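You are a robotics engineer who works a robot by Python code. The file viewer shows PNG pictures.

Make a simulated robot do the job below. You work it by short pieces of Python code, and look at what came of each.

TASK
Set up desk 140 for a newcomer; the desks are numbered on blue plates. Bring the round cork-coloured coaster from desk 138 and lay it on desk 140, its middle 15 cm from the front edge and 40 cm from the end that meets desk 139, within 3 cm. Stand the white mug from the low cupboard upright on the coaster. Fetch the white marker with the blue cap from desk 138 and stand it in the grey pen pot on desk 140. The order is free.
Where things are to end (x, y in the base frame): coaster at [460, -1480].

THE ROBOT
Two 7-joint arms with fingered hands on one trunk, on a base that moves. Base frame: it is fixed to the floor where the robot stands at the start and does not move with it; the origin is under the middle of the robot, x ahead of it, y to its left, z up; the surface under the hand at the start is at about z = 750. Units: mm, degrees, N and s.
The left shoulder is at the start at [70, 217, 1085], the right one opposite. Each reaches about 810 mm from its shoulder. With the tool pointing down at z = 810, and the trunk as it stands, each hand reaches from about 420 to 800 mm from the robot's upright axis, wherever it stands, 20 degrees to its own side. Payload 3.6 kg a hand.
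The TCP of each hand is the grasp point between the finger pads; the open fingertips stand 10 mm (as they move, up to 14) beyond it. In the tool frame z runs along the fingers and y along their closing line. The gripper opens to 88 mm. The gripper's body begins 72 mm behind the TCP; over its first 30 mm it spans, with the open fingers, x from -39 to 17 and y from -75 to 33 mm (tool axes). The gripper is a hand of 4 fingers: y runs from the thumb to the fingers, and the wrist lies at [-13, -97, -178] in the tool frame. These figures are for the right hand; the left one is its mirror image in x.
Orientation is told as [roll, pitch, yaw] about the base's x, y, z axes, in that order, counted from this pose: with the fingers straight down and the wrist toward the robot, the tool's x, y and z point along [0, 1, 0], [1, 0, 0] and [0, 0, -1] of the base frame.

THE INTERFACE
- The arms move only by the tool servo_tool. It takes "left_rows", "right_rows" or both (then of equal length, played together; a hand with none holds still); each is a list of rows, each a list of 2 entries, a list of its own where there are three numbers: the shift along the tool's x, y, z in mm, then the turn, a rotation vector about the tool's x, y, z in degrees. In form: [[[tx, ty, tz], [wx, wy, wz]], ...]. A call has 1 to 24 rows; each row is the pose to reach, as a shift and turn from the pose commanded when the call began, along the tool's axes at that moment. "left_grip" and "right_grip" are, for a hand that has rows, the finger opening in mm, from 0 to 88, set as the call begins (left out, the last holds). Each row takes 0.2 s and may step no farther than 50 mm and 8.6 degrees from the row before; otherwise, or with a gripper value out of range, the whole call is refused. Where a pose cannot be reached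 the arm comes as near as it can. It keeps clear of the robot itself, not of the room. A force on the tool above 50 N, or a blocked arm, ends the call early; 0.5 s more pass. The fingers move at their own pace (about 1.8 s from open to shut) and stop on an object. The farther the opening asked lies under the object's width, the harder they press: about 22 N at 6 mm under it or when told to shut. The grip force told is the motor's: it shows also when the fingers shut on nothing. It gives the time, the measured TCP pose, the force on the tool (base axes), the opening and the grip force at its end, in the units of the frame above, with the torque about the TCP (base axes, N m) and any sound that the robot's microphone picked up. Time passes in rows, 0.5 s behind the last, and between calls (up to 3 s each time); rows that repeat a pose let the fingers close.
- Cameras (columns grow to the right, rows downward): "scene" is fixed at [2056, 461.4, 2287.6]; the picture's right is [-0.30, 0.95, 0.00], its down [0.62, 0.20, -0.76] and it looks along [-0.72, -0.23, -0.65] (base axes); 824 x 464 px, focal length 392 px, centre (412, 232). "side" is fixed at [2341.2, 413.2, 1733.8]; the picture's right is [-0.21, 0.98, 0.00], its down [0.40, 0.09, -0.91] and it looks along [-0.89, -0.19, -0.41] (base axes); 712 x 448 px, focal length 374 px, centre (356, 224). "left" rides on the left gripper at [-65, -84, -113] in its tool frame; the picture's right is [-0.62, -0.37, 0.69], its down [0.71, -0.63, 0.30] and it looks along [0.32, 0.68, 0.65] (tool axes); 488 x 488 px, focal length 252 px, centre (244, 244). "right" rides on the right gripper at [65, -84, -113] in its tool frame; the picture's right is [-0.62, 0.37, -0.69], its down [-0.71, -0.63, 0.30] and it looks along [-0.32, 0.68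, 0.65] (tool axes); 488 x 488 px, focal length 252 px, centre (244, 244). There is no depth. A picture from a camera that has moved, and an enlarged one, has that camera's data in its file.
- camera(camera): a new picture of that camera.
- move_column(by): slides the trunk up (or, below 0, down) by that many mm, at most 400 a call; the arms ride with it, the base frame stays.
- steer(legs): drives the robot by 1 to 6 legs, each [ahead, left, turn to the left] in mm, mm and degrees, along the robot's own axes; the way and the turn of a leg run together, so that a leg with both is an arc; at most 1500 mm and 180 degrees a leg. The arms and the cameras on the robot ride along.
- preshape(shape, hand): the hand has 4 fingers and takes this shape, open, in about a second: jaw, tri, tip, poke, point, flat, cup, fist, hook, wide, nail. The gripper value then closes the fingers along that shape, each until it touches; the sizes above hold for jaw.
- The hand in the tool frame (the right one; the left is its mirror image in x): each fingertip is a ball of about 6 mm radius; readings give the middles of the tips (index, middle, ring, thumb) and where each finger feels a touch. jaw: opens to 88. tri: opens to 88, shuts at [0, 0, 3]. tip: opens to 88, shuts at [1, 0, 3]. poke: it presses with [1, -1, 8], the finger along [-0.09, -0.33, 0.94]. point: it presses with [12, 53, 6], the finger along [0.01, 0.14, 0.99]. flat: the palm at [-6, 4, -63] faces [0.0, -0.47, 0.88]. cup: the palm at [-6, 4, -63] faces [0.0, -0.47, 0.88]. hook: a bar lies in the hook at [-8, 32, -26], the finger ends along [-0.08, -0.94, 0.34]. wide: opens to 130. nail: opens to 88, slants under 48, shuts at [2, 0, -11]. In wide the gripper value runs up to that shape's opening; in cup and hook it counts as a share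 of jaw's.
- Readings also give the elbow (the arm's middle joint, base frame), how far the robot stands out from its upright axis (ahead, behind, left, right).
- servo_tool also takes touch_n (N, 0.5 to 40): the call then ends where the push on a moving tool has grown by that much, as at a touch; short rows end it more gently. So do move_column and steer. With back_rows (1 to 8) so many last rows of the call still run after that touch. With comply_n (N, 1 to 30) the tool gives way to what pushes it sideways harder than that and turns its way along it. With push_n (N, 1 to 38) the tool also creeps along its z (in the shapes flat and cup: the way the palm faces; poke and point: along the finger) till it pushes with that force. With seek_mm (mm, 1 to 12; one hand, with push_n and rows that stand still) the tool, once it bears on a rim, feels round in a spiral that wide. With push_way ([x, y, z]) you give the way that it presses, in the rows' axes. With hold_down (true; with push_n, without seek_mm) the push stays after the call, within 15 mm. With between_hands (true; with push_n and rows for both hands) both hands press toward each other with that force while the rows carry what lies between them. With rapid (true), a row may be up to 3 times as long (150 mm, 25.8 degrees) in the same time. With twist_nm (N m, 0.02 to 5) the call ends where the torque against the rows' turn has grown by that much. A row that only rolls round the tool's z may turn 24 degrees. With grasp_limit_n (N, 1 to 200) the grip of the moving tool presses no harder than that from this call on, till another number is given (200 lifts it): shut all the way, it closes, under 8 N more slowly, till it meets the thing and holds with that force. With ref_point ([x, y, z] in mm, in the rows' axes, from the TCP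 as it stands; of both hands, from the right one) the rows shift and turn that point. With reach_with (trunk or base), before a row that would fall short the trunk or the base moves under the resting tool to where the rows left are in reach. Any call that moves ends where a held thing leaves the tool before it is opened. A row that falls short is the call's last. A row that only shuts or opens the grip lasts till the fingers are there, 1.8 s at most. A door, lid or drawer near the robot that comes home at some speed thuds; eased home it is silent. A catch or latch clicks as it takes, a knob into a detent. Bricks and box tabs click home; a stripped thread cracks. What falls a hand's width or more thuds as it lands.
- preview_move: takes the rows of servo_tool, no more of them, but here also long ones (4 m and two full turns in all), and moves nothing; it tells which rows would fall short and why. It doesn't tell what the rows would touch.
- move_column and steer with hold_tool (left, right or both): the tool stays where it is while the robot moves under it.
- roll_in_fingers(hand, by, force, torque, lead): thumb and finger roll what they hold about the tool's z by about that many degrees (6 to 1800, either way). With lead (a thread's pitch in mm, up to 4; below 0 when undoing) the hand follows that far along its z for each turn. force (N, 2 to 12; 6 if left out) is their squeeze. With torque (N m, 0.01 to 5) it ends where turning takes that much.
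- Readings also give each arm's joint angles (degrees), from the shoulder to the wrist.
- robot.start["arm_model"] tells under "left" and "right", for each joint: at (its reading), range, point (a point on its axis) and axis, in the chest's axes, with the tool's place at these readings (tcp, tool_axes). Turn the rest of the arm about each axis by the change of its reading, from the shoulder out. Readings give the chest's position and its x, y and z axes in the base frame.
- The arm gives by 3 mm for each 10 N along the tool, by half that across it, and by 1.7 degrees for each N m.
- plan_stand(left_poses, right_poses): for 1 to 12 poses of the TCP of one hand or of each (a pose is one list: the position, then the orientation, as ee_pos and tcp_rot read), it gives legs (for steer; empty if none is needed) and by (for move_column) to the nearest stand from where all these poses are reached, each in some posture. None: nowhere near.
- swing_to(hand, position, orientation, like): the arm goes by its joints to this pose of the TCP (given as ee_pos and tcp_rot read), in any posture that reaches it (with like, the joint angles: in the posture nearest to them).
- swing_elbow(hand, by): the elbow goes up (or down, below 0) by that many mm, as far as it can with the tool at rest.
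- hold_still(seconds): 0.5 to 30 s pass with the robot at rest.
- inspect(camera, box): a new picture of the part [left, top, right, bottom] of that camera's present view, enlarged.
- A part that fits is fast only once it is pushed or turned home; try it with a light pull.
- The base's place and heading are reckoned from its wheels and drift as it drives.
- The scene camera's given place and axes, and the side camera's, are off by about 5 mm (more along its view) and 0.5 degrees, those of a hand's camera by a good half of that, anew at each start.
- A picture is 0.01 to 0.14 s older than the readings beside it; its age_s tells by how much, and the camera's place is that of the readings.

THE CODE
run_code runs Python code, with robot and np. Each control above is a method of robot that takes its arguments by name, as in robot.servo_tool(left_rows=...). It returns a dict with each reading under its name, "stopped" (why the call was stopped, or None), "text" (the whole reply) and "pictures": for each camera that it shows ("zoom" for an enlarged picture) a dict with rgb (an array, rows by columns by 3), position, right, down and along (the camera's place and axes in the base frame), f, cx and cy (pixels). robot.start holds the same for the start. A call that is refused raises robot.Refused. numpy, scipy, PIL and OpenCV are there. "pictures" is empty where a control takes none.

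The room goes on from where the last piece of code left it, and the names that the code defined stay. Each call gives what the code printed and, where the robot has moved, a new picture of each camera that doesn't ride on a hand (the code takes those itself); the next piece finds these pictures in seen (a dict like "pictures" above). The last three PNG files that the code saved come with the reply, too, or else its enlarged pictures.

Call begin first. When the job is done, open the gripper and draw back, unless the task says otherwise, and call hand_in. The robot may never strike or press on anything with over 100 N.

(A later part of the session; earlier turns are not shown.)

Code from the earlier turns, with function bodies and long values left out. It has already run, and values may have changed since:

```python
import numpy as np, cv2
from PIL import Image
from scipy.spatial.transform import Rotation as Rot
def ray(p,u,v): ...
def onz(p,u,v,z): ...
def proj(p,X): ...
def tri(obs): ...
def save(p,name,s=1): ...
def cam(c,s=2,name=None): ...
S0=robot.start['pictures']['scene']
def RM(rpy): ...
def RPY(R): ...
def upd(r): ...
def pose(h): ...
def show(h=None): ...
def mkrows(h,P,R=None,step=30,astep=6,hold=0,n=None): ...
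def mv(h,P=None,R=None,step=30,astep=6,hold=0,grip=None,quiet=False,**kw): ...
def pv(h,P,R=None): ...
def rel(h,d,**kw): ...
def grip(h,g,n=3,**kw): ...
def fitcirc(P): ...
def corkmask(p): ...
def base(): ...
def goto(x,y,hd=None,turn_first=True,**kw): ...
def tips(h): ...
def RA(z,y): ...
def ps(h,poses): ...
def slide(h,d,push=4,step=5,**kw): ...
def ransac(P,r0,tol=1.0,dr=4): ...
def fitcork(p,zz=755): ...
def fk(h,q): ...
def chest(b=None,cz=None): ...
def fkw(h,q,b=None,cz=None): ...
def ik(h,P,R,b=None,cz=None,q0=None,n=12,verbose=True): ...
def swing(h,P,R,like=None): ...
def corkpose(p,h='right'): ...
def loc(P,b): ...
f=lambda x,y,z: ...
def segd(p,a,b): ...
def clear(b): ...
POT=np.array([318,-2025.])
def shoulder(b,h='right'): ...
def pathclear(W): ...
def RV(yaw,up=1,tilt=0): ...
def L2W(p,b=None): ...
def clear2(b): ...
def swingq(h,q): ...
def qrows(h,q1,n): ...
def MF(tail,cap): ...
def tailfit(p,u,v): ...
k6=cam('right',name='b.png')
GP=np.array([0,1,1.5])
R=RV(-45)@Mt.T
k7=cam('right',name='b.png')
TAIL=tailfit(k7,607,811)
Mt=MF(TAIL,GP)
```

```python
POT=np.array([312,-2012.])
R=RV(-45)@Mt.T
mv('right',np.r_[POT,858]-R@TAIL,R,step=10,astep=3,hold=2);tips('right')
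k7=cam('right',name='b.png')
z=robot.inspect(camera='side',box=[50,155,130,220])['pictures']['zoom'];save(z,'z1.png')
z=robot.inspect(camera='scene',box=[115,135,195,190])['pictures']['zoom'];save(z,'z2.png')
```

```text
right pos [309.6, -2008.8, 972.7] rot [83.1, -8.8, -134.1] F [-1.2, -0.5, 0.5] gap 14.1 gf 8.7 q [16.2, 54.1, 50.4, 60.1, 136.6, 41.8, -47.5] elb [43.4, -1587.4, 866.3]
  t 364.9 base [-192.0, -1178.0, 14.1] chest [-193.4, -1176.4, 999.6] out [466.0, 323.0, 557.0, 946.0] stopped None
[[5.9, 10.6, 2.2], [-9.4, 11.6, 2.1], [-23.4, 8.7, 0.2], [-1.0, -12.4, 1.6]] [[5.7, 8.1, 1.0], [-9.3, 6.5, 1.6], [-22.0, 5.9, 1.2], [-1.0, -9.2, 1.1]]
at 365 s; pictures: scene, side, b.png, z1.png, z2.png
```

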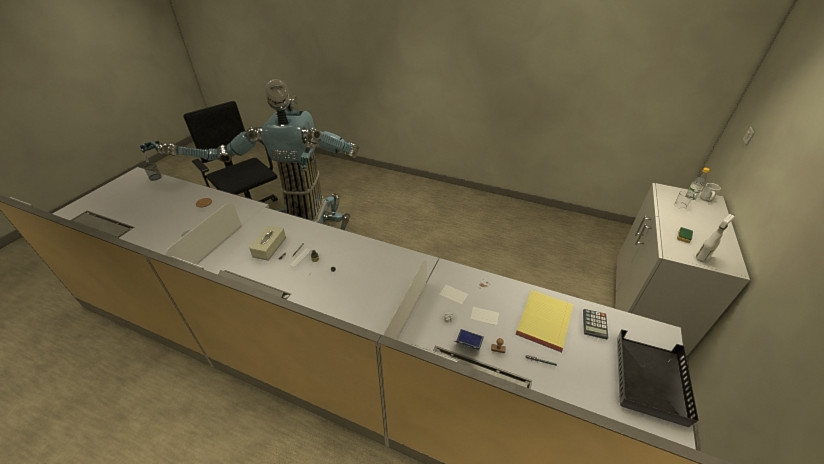

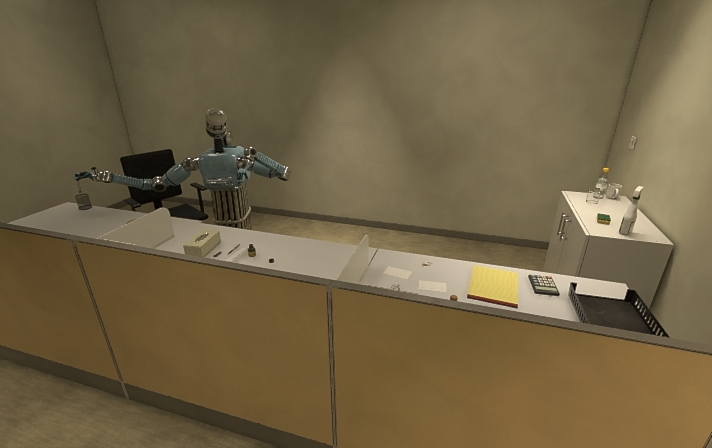

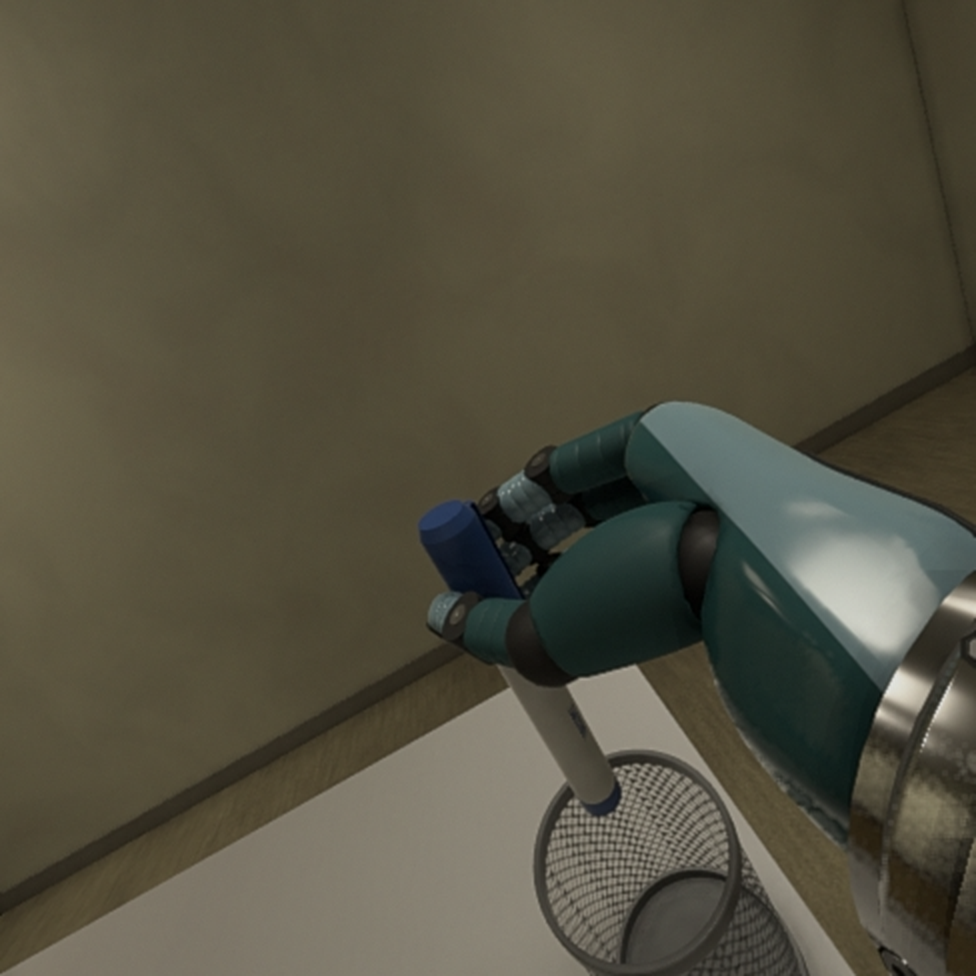

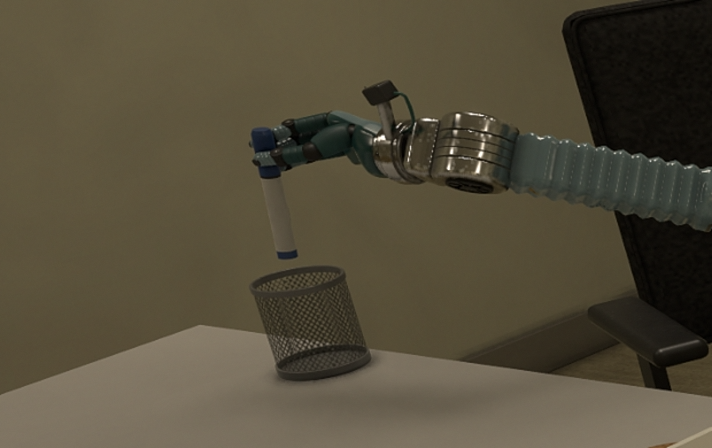

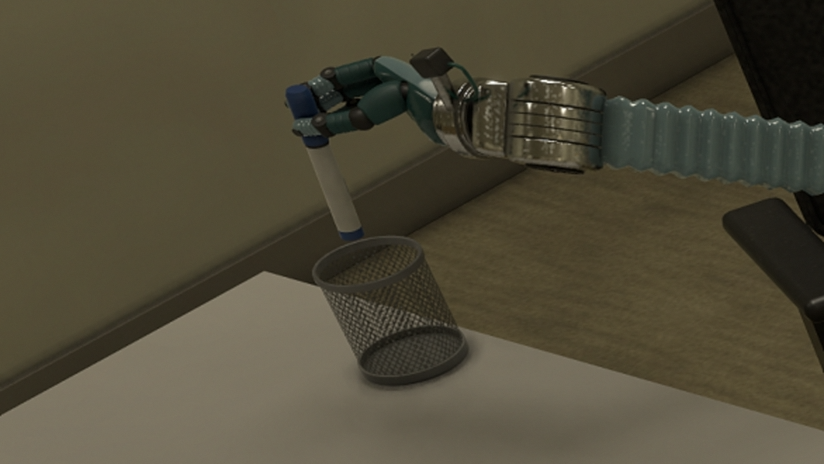

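```python
print([fitcirc([onz(k7,u/2,v/2,zz) for u,v in [(640,751),(700,775),(740,860),(710,940),(640,974),(560,935),(534,865),(560,790)]]) for zz in [832,838]])
TAIL=tailfit(k7,603,802);print(TAIL);Mt=MF(TAIL,GP);R=RV(-44)@Mt.T
mv('right',np.r_[POT,835]-R@TAIL,R,step=6,astep=2,hold=1,touch_n=2.5)
r=mv('right',np.r_[POT,772]-R@TAIL,R,step=4,astep=2,hold=1,touch_n=2.5);tips('right')
k8=cam('right',name='b.png')
z=robot.inspect(camera='side',box=[55,170,120,220])['pictures']['zoom'];save(z,'z1.png')
z=robot.inspect(camera='scene',box=[125,145,190,190])['pictures']['zoom'];save(z,'z2.png')
```

```text
[(array([  310.1, -2016.8]), np.float64(41.151223906595725), np.float64(0.524223510482027)), (array([  309.9, -2012.4]), np.float64(39.935530438118704), np.float64(0.5087368484293474))]
[-109.9  -13.8   16.9]
right pos [312.0, -2009.4, 946.5] rot [82.4, -8.3, -133.0] F [-0.2, -0.3, -0.4] gap 11.7 gf 8.3 q [14.0, 53.1, 50.7, 58.7, 136.5, 40.1, -44.9] elb [38.8, -1588.1, 859.4]
  t 366.4 base [-192.0, -1178.0, 14.1] chest [-193.3, -1176.4, 999.5] out [467.0, 323.0, 557.0, 948.0] stopped None
right pos [311.0, -2009.2, 885.7] rot [81.6, -7.6, -132.9] F [0.0, 0.6, -0.7] gap 12.8 gf 8.5 q [12.8, 49.5, 51.1, 54.3, 128.5, 36.4, -35.1] elb [36.4, -1574.5, 843.3]
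  t 370.0 base [-192.0, -1178.0, 14.1] chest [-193.4, -1176.5, 999.5] out [466.0, 323.0, 557.0, 949.0] stopped None
[[4.8, 12.0, 2.0], [-10.0, 12.2, 3.3], [-23.4, 8.7, 0.2], [-0.4, -12.3, 2.0]] [[4.8, 8.4, 1.3], [-9.0, 7.2, 2.0], [-21.8, 6.0, -0.2], [-0.9, -8.8, 1.0]]
at 370 s; pictures: scene, side, b.png, z1.png, z2.png
```

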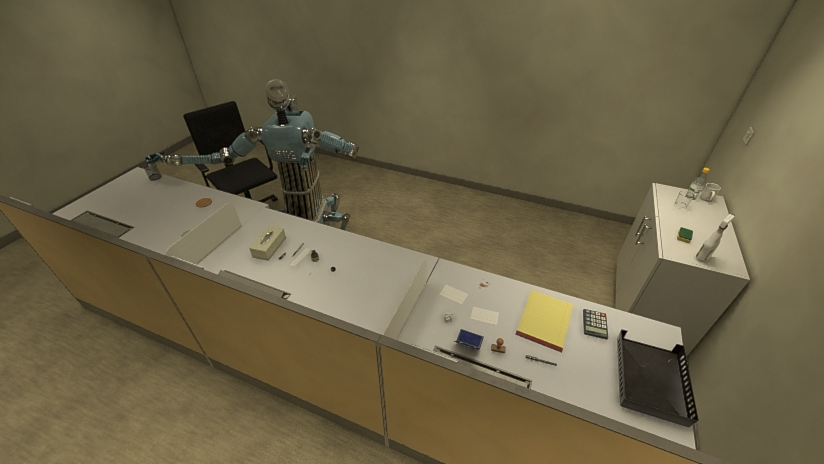

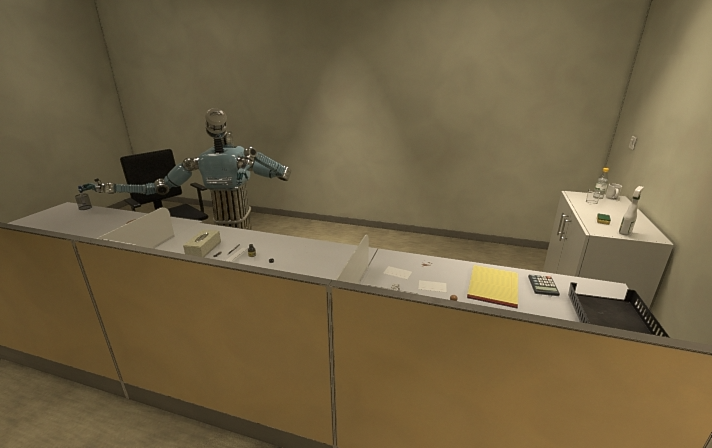

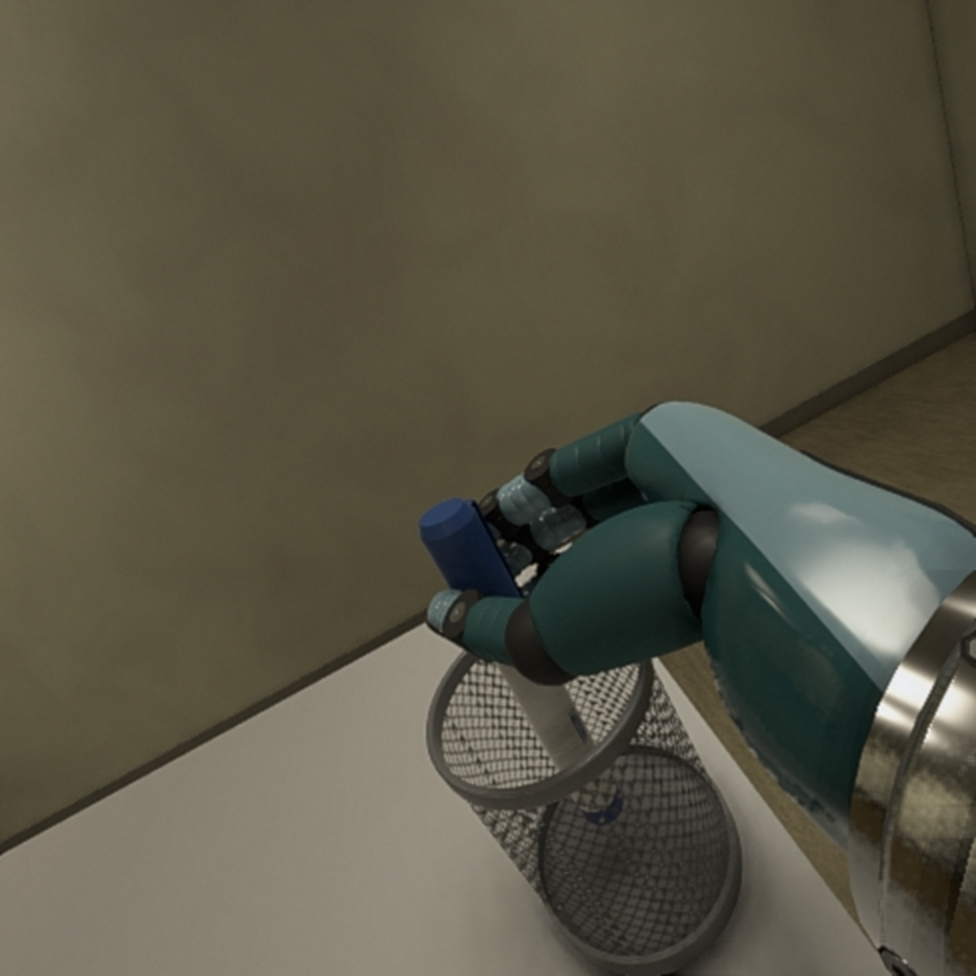

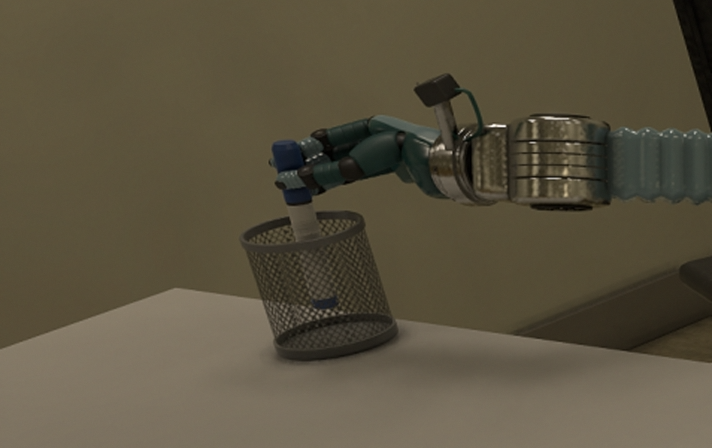

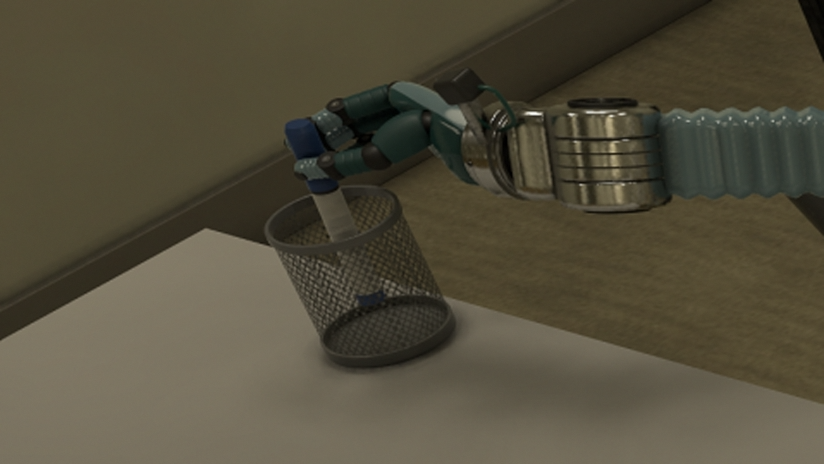

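```python
lf=np.array([np.cos(np.radians(46)),np.sin(np.radians(46)),0]);ax=np.cross([0,0,1],lf)
R2=Rot.from_rotvec(ax*np.radians(8)).as_matrix()@R
T=np.r_[[310.5,-2012],770]+lf*7
mv('right',T-R2@TAIL,R2,step=3,astep=1.5,hold=1,touch_n=2.5)
T[2]=752
r=mv('right',T-R2@TAIL,R2,step=2,astep=1.5,hold=1,touch_n=2);tips('right')
k8=cam('right',name='b.png')
z=robot.inspect(camera='side',box=[55,170,120,220])['pictures']['zoom'];save(z,'z1.png')
```

```text
right pos [325.1, -1996.1, 881.3] rot [81.9, -15.0, -133.1] F [-0.5, -0.2, -0.2] gap 12.9 gf 8.7 q [11.8, 48.9, 46.8, 54.0, 119.5, 37.6, -29.4] elb [32.3, -1574.6, 838.4]
  t 371.9 base [-192.0, -1178.0, 14.1] chest [-193.4, -1176.4, 999.5] out [466.0, 323.0, 557.0, 938.0] stopped None
right pos [328.3, -1992.4, 860.2] rot [82.0, -15.8, -132.5] F [-0.4, -0.5, 0.9] gap 12.5 gf 8.8 q [11.2, 48.1, 45.5, 52.1, 115.5, 37.1, -24.0] elb [31.3, -1571.2, 835.1]
  t 374.3 base [-192.0, -1178.0, 14.1] chest [-193.4, -1176.4, 999.5] out [466.0, 323.0, 557.0, 935.0] stopped None
[[5.2, 10.6, 2.8], [-8.8, 11.3, 2.9], [-23.4, 8.7, 0.2], [-1.7, -13.0, 2.5]] [[5.4, 8.5, 2.0], [-9.0, 8.7, 2.1], [-22.0, 7.0, -0.6], [-1.2, -9.4, 1.7]]
at 374 s; pictures: scene, side, b.png, z1.png
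```

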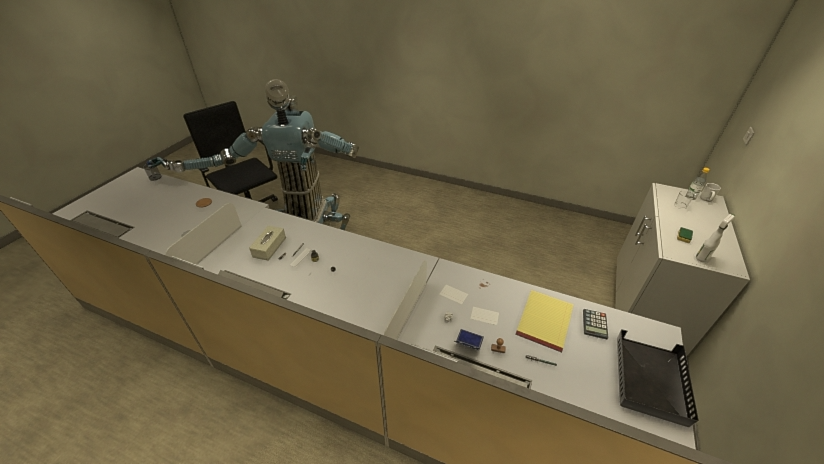

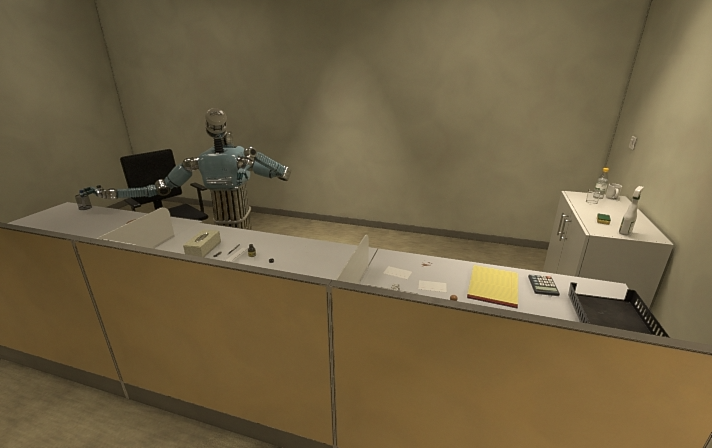

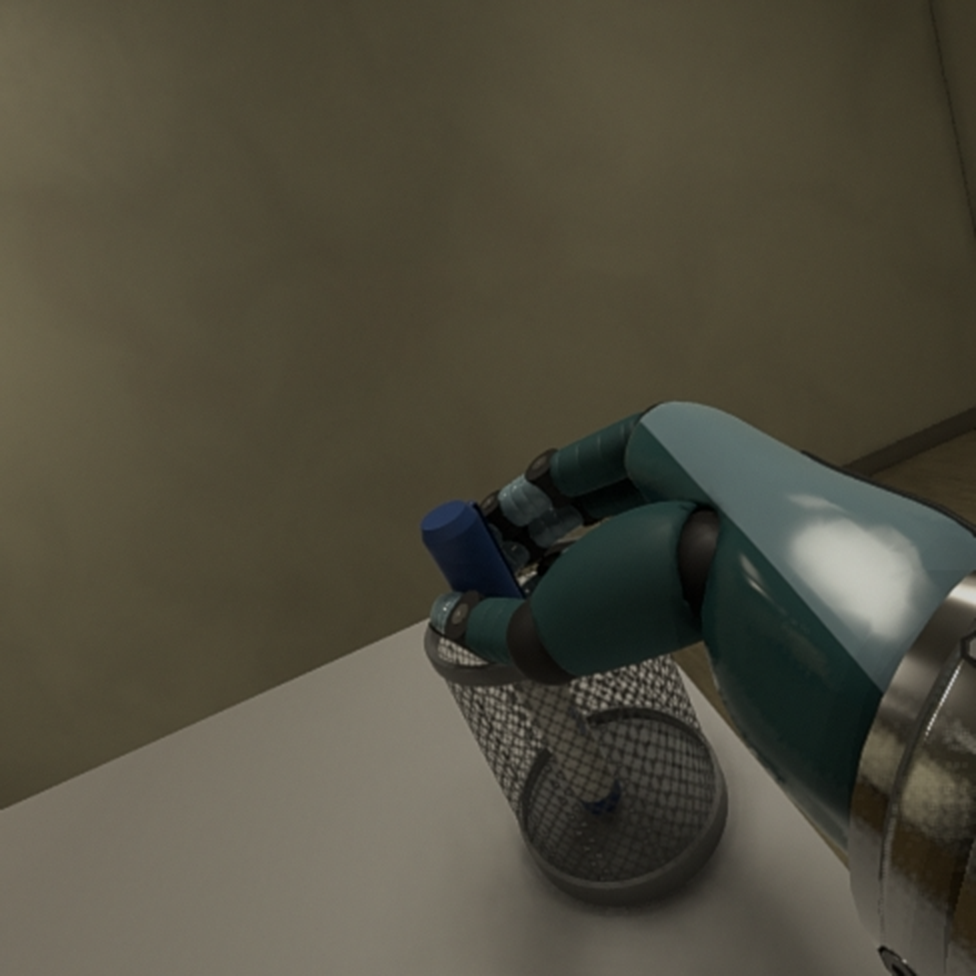

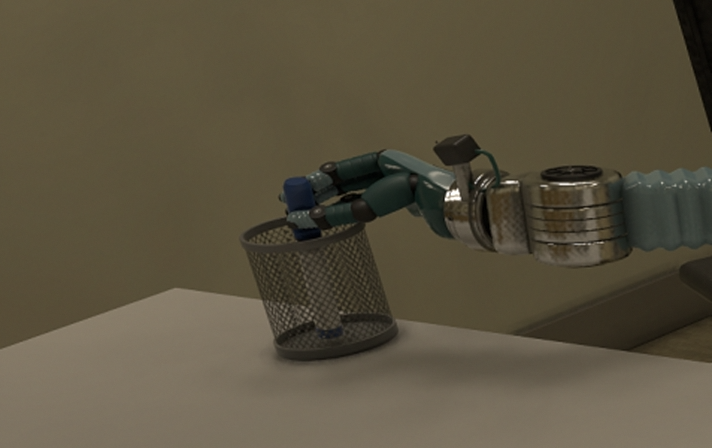

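```python
grip('right',24,n=4);tips('right')
grip('right',40,n=4);tips('right')
k8=cam('right',name='a.png')
z=robot.inspect(camera='side',box=[55,170,120,220])['pictures']['zoom'];save(z,'z1.png')
```

```text
right pos [328.3, -1992.5, 860.6] rot [82.0, -15.8, -132.5] F [-0.2, 0.9, -0.5] gap 23.5 gf 0.1 q [11.2, 48.1, 45.5, 52.1, 115.5, 37.1, -24.0] elb [30.5, -1569.4, 836.0]
  t 376.1 base [-192.0, -1178.0, 14.1] chest [-193.4, -1176.4, 999.5] out [466.0, 323.0, 557.0, 938.0] stopped None
[[5.5, 18.0, 3.4], [-10.2, 17.9, 4.0], [-22.8, 18.3, -0.2], [0.2, -19.3, 2.1]] None
right pos [328.3, -1992.5, 860.6] rot [82.0, -15.8, -132.5] F [0.1, -0.1, -0.4] gap 39.0 gf 0.0 q [11.2, 48.1, 45.5, 52.1, 115.5, 37.1, -24.0] elb [30.5, -1569.4, 836.0]
  t 377.5 base [-192.0, -1178.0, 14.1] chest [-193.4, -1176.4, 999.5] out [466.0, 323.0, 557.0, 941.0] stopped None
[[5.1, 26.0, 2.9], [-8.2, 26.2, 5.0], [-23.1, 25.5, 0.0], [0.6, -26.8, 2.1]] None
at 378 s; pictures: scene, side, a.png, z1.png
```

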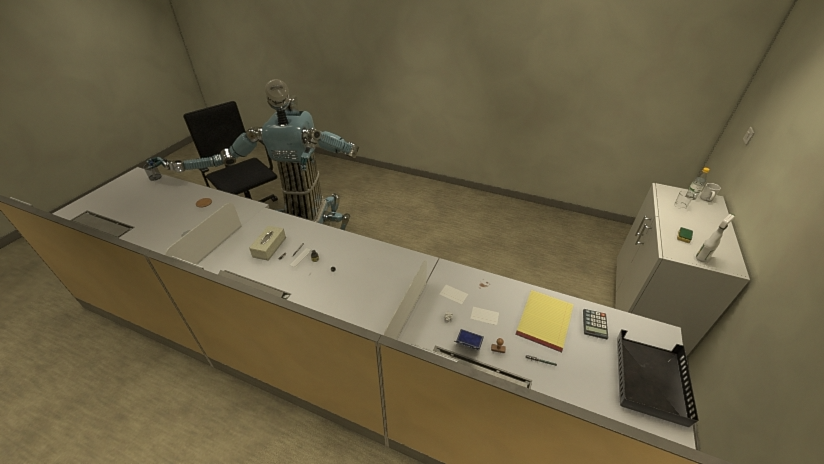

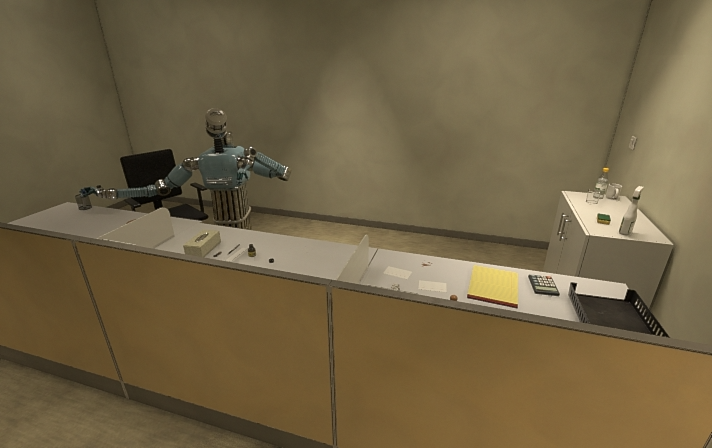

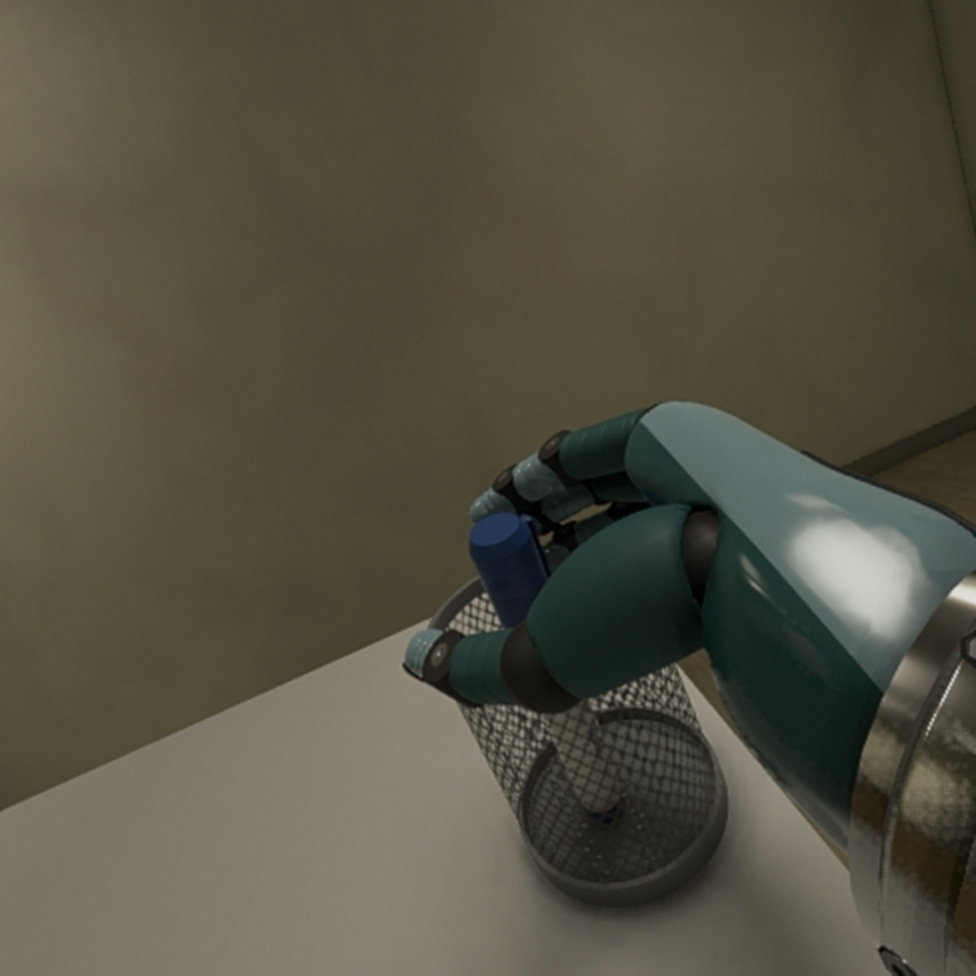

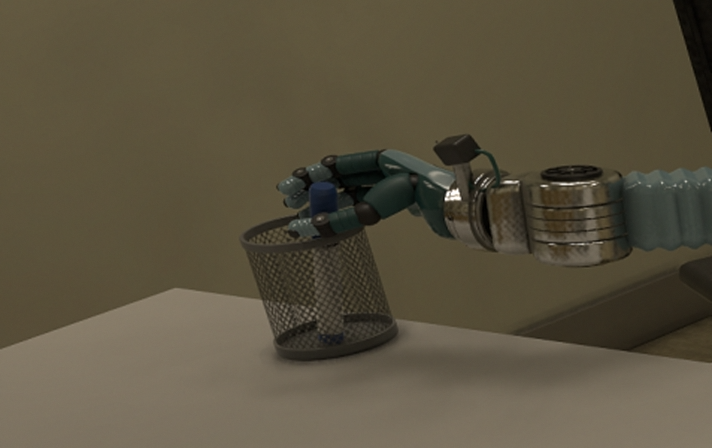

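```python
rel('right',[0,0,75],step=5,hold=1);tips('right')
mv('right',[350,-1880,980],RV(-45),step=15,astep=4,hold=1)
k8=cam('right',name='a.png')
z=robot.inspect(camera='side',box=[55,170,120,220])['pictures']['zoom'];save(z,'z1.png')
z=robot.inspect(camera='scene',box=[125,145,190,190])['pictures']['zoom'];save(z,'z2.png')
```

```text
right pos [327.8, -1995.1, 935.5] rot [82.0, -15.8, -132.5] F [-0.4, 0.6, -0.1] gap 39.0 gf 0.0 q [13.0, 51.2, 47.9, 59.1, 127.9, 39.1, -41.1] elb [37.9, -1581.2, 852.5]
  t 381.0 base [-192.0, -1178.0, 14.1] chest [-191.3, -1177.3, 997.8] out [466.0, 323.0, 557.0, 944.0] stopped None
[[5.1, 26.0, 2.9], [-8.2, 26.2, 5.0], [-23.1, 25.5, 0.0], [0.6, -26.8, 2.1]] None
right pos [350.3, -1880.0, 980.4] rot [90.1, 0.0, -135.1] F [0.9, 0.1, -0.4] gap 39.0 gf 0.0 q [18.9, 37.3, 43.5, 85.0, 128.9, 57.5, -41.6] elb [57.8, -1525.2, 807.1]
  t 383.2 base [-192.1, -1178.0, 14.1] chest [-191.2, -1176.6, 1001.3] out [467.0, 323.0, 557.0, 837.0] stopped None
at 383 s; pictures: scene, side, a.png, z1.png, z2.png
```

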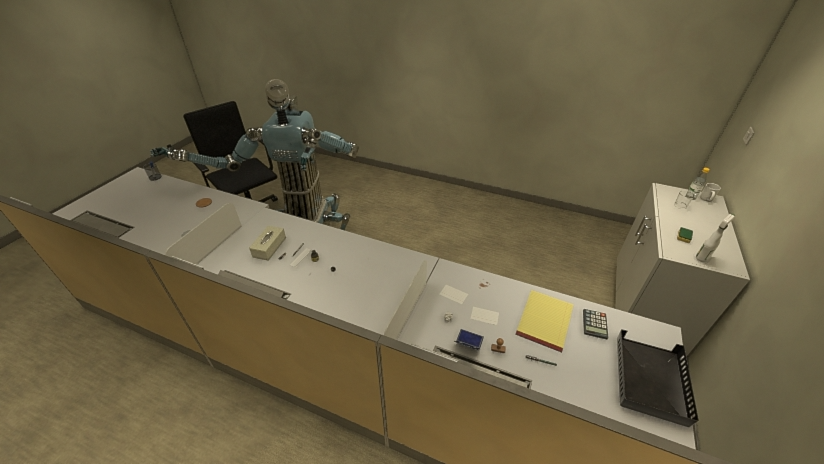

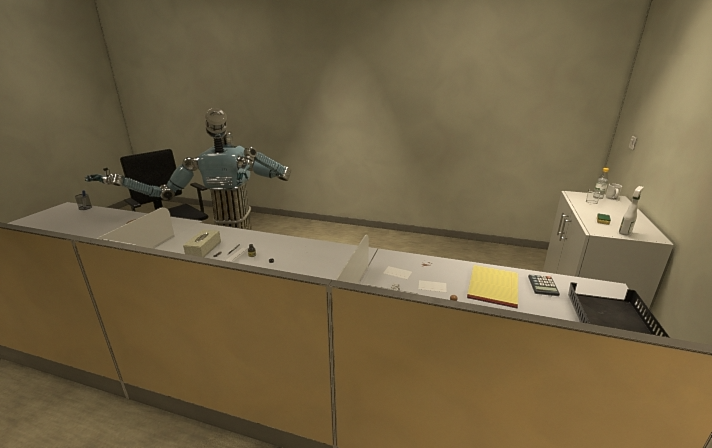

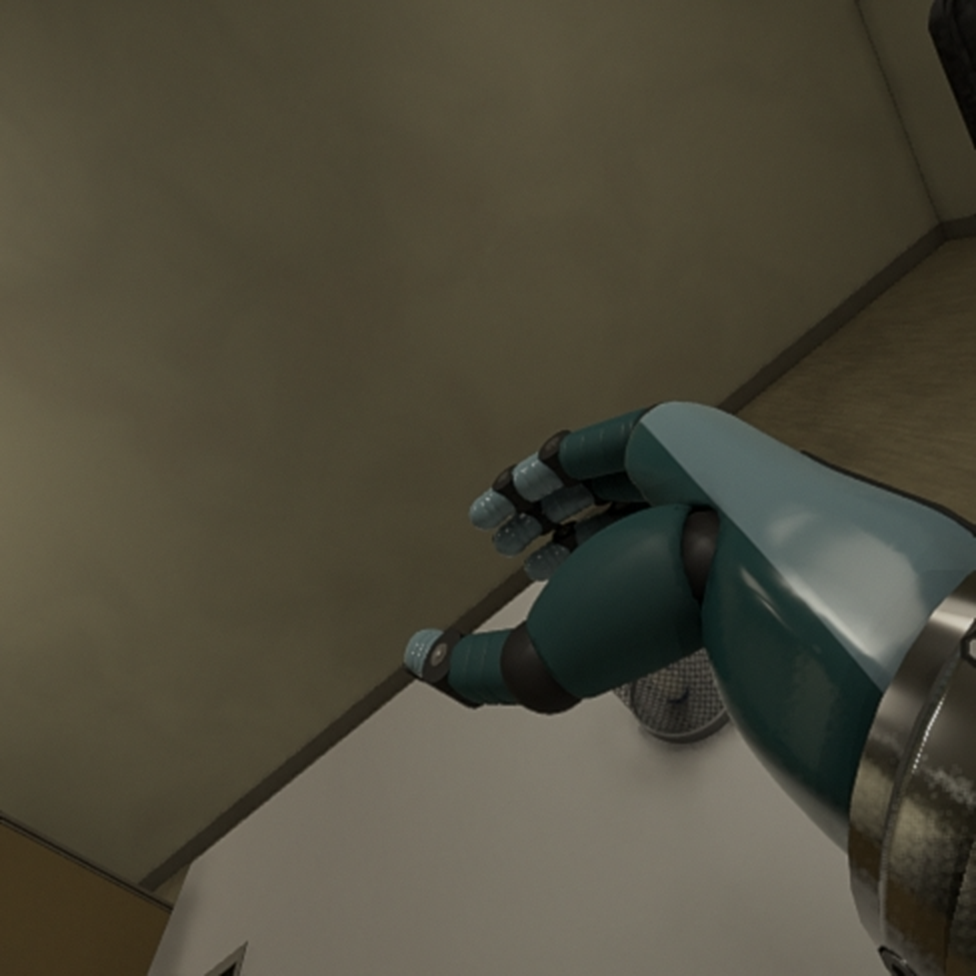

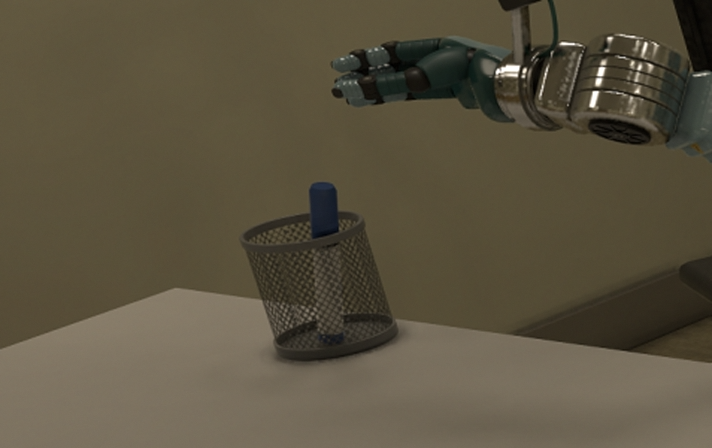

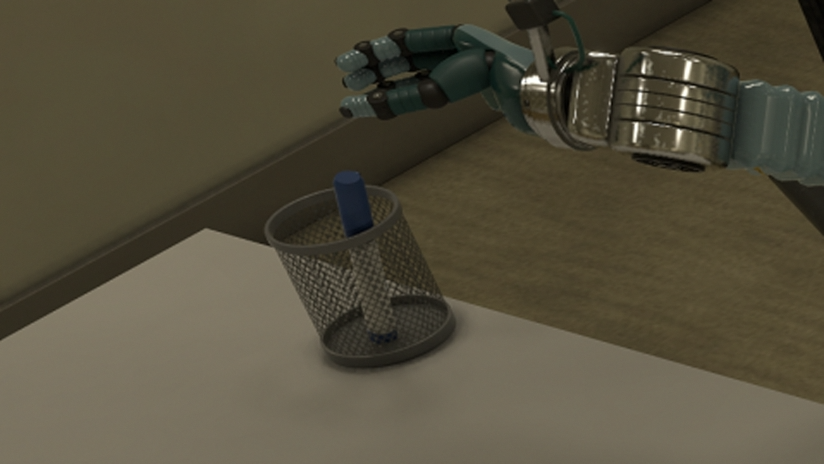

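```python
mv('right',[420,-1680,980],RV(-30),step=25,astep=5)
mv('right',L2W([560,-380,960]),RV(-8),step=25,astep=5)
r=upd(robot.move_column(by=140));show()
goto(-222,-1148,13);goto(-310,-1110,13);goto(-385,-950,13)
goto(-400,300,13)
```

```text
right pos [418.9, -1679.8, 981.3] rot [90.1, 0.0, -120.0] F [-0.8, 0.6, -0.8] gap 39.0 gf 0.1 q [18.5, 23.7, 25.6, 105.9, 127.7, 68.0, -46.4] elb [58.7, -1462.8, 771.6]
  t 385.5 base [-192.0, -1178.0, 14.1] chest [-192.0, -1176.9, 1000.2] out [502.0, 323.0, 557.0, 667.0] stopped None
right pos [446.3, -1407.0, 959.8] rot [89.9, 0.1, -98.0] F [-0.2, -0.1, 0.6] gap 39.0 gf 0.1 q [18.3, 12.9, -5.7, 116.3, 120.3, 78.0, -43.3] elb [52.6, -1399.1, 751.5]
  t 388.1 base [-192.0, -1178.0, 14.1] chest [-192.0, -1176.8, 999.8] out [585.0, 323.0, 557.0, 419.0] stopped None
left pos [137.9, -841.1, 1103.1] rot [0.1, 0.1, -9.8] F [0.1, -0.4, -0.1] gap 87.9 gf 0.1 q [32.1, 71.6, 3.1, 133.0, 87.2, -93.6, 22.5] elb [-170.7, -676.8, 1082.3]
right pos [445.6, -1407.4, 1098.5] rot [89.8, 0.1, -98.0] F [0.9, 0.0, 0.5] gap 39.0 gf 0.0 q [18.2, 13.4, -6.0, 116.5, 120.6, 78.4, -43.1] elb [51.7, -1403.1, 893.4]
  t 390.4 base [-192.0, -1178.0, 14.1] chest [-192.3, -1176.9, 1138.4] out [585.0, 323.0, 557.0, 418.0] stopped None
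left pos [112.5, -816.7, 1104.4] rot [0.3, 0.1, -10.8] F [0.2, -0.1, -0.2] gap 87.9 gf 0.1 q [31.7, 71.6, 3.6, 133.0, 87.3, -93.7, 22.4] elb [-194.1, -647.1, 1084.1]
right pos [410.4, -1388.1, 1099.5] rot [89.9, 0.1, -99.1] F [1.5, -0.3, 0.3] gap 39.0 gf 0.1 q [18.1, 13.4, -6.0, 116.6, 120.6, 78.5, -43.2] elb [15.5, -1376.8, 888.5]
  t 392.5 base [-223.0, -1145.8, 12.8] chest [-219.9, -1148.2, 1138.6] out [584.0, 324.0, 556.0, 419.0] stopped None
left pos [28.5, -779.9, 1103.1] rot [0.2, 0.1, -10.9] F [0.2, 0.2, -0.1] gap 87.9 gf 0.0 q [31.7, 71.7, 3.6, 133.0, 87.3, -93.7, 22.4] elb [-279.5, -610.1, 1083.4]
right pos [324.3, -1352.8, 1100.2] rot [89.9, 0.1, -99.2] F [0.1, 0.0, -0.7] gap 39.0 gf 0.1 q [18.1, 13.4, -6.0, 116.7, 120.6, 78.5, -43.3] elb [-67.3, -1338.9, 889.1]
  t 394.7 base [-306.9, -1111.5, 12.8] chest [-306.9, -1109.1, 1139.4] out [584.0, 324.0, 557.0, 418.0] stopped None
left pos [-47.5, -622.0, 1104.1] rot [0.2, 0.1, -11.1] F [0.5, -0.4, 0.4] gap 87.9 gf 0.1 q [31.6, 71.7, 3.8, 133.1, 87.3, -93.7, 22.4] elb [-351.8, -450.0, 1083.7]
right pos [247.1, -1195.1, 1099.0] rot [89.9, 0.2, -99.3] F [-0.2, 0.9, -0.3] gap 39.0 gf 0.0 q [18.1, 13.3, -6.0, 116.7, 120.6, 78.5, -43.3] elb [-145.0, -1180.1, 892.5]
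  t 398.2 base [-382.1, -951.5, 12.5] chest [-382.7, -951.3, 1140.1] out [584.0, 331.0, 557.0, 418.0] stopped None
left pos [-59.4, 672.3, 1104.6] rot [0.2, 0.0, -11.3] F [0.3, -0.5, 1.0] gap 87.9 gf 0.0 q [31.6, 71.7, 3.7, 133.0, 87.3, -93.6, 22.4] elb [-364.0, 841.4, 1082.1]
right pos [233.1, 98.1, 1101.1] rot [89.9, 0.1, -99.5] F [0.0, 0.6, 0.4] gap 39.0 gf 0.0 q [18.1, 13.3, -5.9, 116.8, 120.6, 78.4, -43.3] elb [-156.1, 112.7, 891.5]
  t 414.8 base [-398.7, 344.7, 12.4] chest [-396.1, 344.3, 1139.0] out [583.0, 333.0, 557.0, 418.0] stopped None
at 415 s; pictures: scene, side
```

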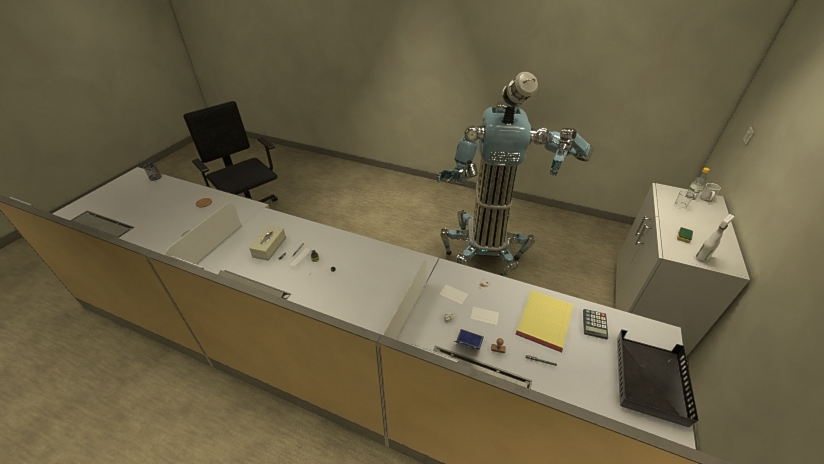

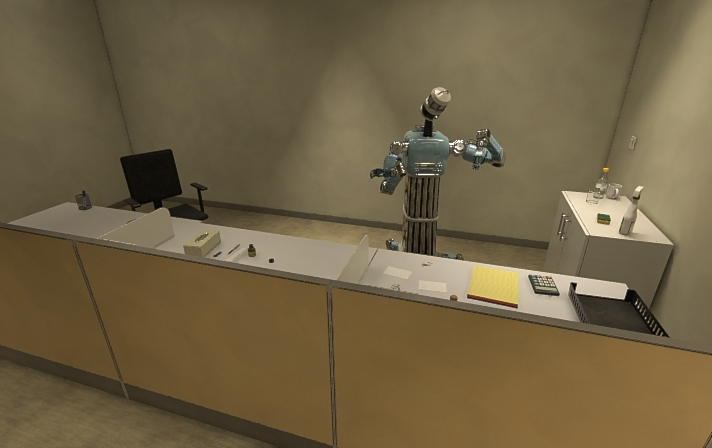

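```python
goto(-400,345,85)
goto(-380,880,85)
r=upd(robot.move_column(by=100));show()
pv('left',[-430,1480,1170],[0,0,100])
mv('left',[-430,1480,1170],[0,0,100],step=25)
u1=cam('left',name='a.png')
```

```text
left pos [-621.4, 755.9, 1103.6] rot [0.2, 0.1, 63.1] F [0.6, 1.1, -0.9] gap 87.9 gf 0.1 q [31.8, 71.7, 3.5, 133.0, 87.4, -93.6, 22.4] elb [-870.2, 508.6, 1081.3]
right pos [10.8, 884.7, 1099.6] rot [89.9, 0.1, -25.0] F [-0.7, -0.2, -0.2] gap 39.0 gf 0.0 q [18.1, 13.3, -5.9, 116.7, 120.6, 78.4, -43.3] elb [-106.8, 511.4, 892.7]
  t 423.7 base [-398.9, 343.7, 86.9] chest [-395.0, 343.4, 1138.5] out [584.0, 330.0, 557.0, 418.0] stopped None
left pos [-587.2, 1313.3, 1105.6] rot [0.2, 0.1, 61.1] F [0.1, -0.3, 0.8] gap 87.9 gf 0.1 q [31.8, 71.8, 3.6, 133.0, 87.4, -93.6, 22.4] elb [-842.5, 1073.8, 1081.3]
right pos [48.1, 1419.8, 1099.2] rot [90.0, 0.2, -27.1] F [0.2, 0.1, 0.1] gap 39.0 gf 0.0 q [18.2, 13.3, -5.9, 116.6, 120.6, 78.4, -43.3] elb [-82.7, 1051.0, 892.2]
  t 431.9 base [-376.4, 890.1, 84.8] chest [-375.3, 893.3, 1138.1] out [584.0, 331.0, 558.0, 418.0] stopped None
left pos [-586.1, 1314.6, 1203.9] rot [0.2, 0.0, 61.1] F [0.5, 0.9, -0.7] gap 87.9 gf 0.2 q [31.4, 71.8, 3.9, 133.1, 87.4, -93.5, 22.4] elb [-837.9, 1074.0, 1181.5]
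right pos [49.9, 1420.8, 1198.6] rot [89.9, 0.1, -27.1] F [0.1, -0.3, 0.3] gap 39.0 gf 0.0 q [18.3, 13.3, -6.0, 116.5, 120.6, 78.4, -43.3] elb [-83.2, 1050.4, 991.2]
  t 433.7 base [-376.4, 889.7, 84.8] chest [-375.5, 893.2, 1238.5] out [585.0, 331.0, 558.0, 418.0] stopped None
every row is in reach
left fingertips at the last pose, as now bent (base frame): [[-434.0, 1529.0, 1168.0], [-448.0, 1527.0, 1167.0], [-462.0, 1525.0, 1170.0], [-422.0, 1430.0, 1169.0]]
left pos [-432.0, 1479.8, 1170.7] rot [0.0, 0.1, 99.7] F [-0.5, 0.6, 0.6] gap 87.9 gf 0.0 q [73.2, 26.7, -50.6, 96.8, 38.8, -107.5, 59.2] elb [-669.1, 1244.4, 1180.9]
  t 436.9 base [-376.4, 889.6, 84.8] chest [-375.7, 892.7, 1238.6] out [640.0, 331.0, 398.0, 418.0] stopped None
at 437 s; pictures: scene, side, a.png
```

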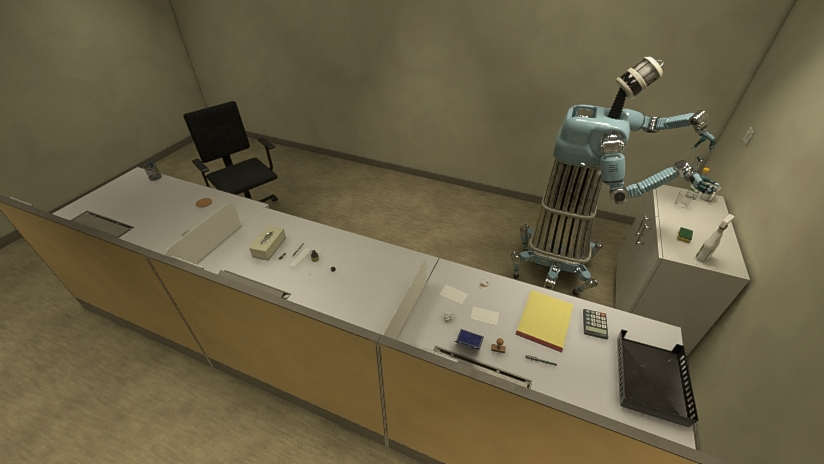

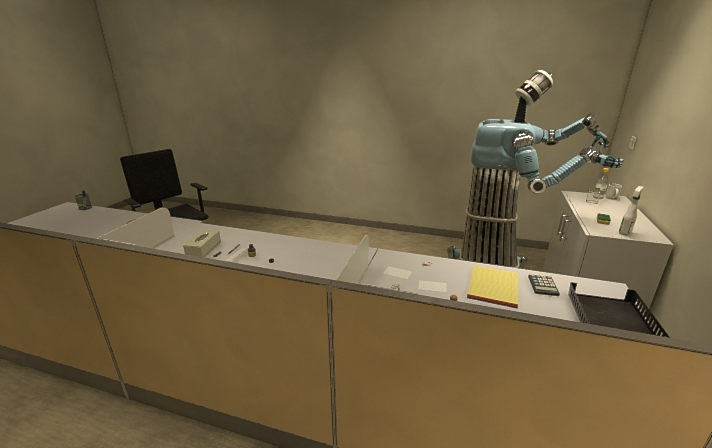

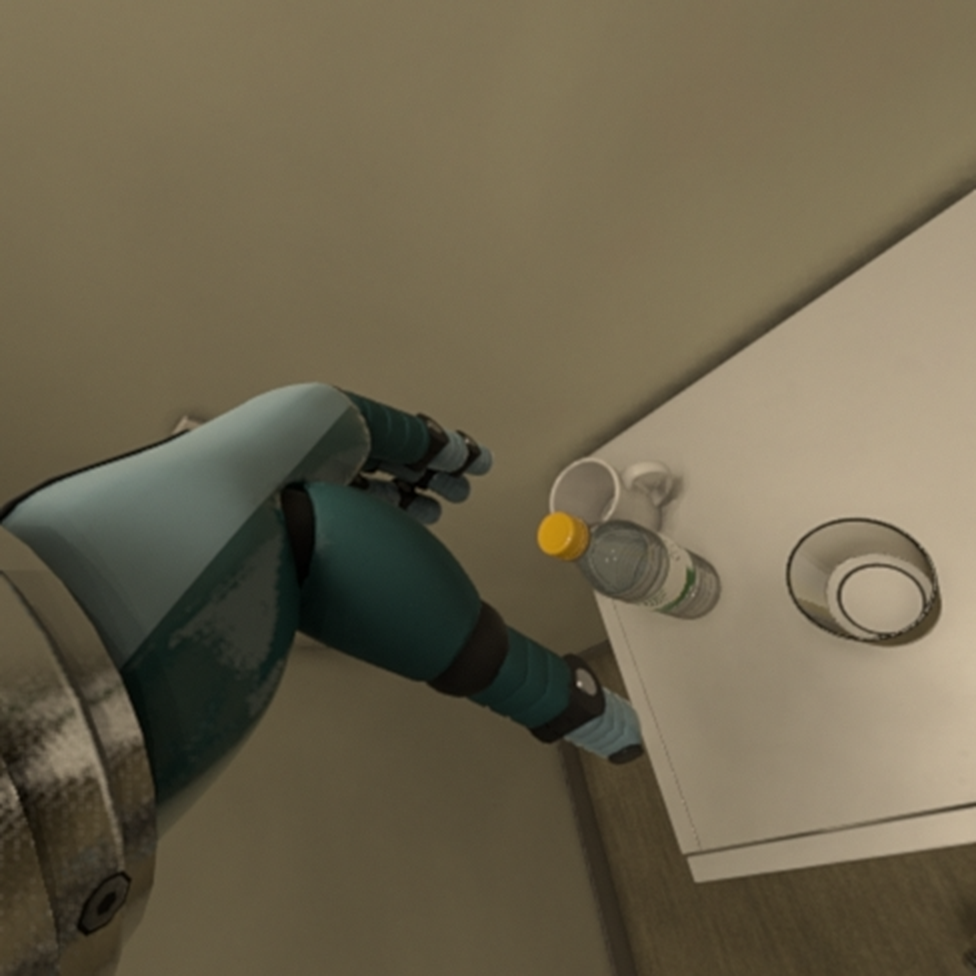

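```python
def diffscene(box,name='d.png'):
    p=robot.camera(camera='scene')['pictures']['scene'];l,t,r_,b=box
    a=Image.fromarray(S0['rgb']).crop(box);c=Image.fromarray(p['rgb']).crop(box)
    s=5;W=(r_-l)*s;Hh=(b-t)*s;im=Image.new('RGB',(2*W,Hh));im.paste(a.resize((W,Hh),Image.LANCZOS),(0,0));im.paste(c.resize((W,Hh),Image.LANCZOS),(W,0));im.save(name)
diffscene((660,160,760,280))
pv('left',[-350,1550,1130],[0,0,125])
print('cup edge',onz(u1,697/2,882/2,800),onz(u1,975/2,850/2,800),'back',onz(u1,975/2,188/2,800),onz(u1,600/2,448/2,800))
```

```text
every row is in reach
left fingertips at the last pose, as now bent (base frame): [[-373.0, 1593.0, 1128.0], [-385.0, 1586.0, 1127.0], [-397.0, 1578.0, 1130.0], [-320.0, 1509.0, 1128.0]]
cup edge [-608.9 1381.   800. ] [-420.3 1357.6  800. ] back [-110.6 1752.6  800. ] [-500.  1792.3  800. ]
at 437 s; pictures: scene, side, d.png
```

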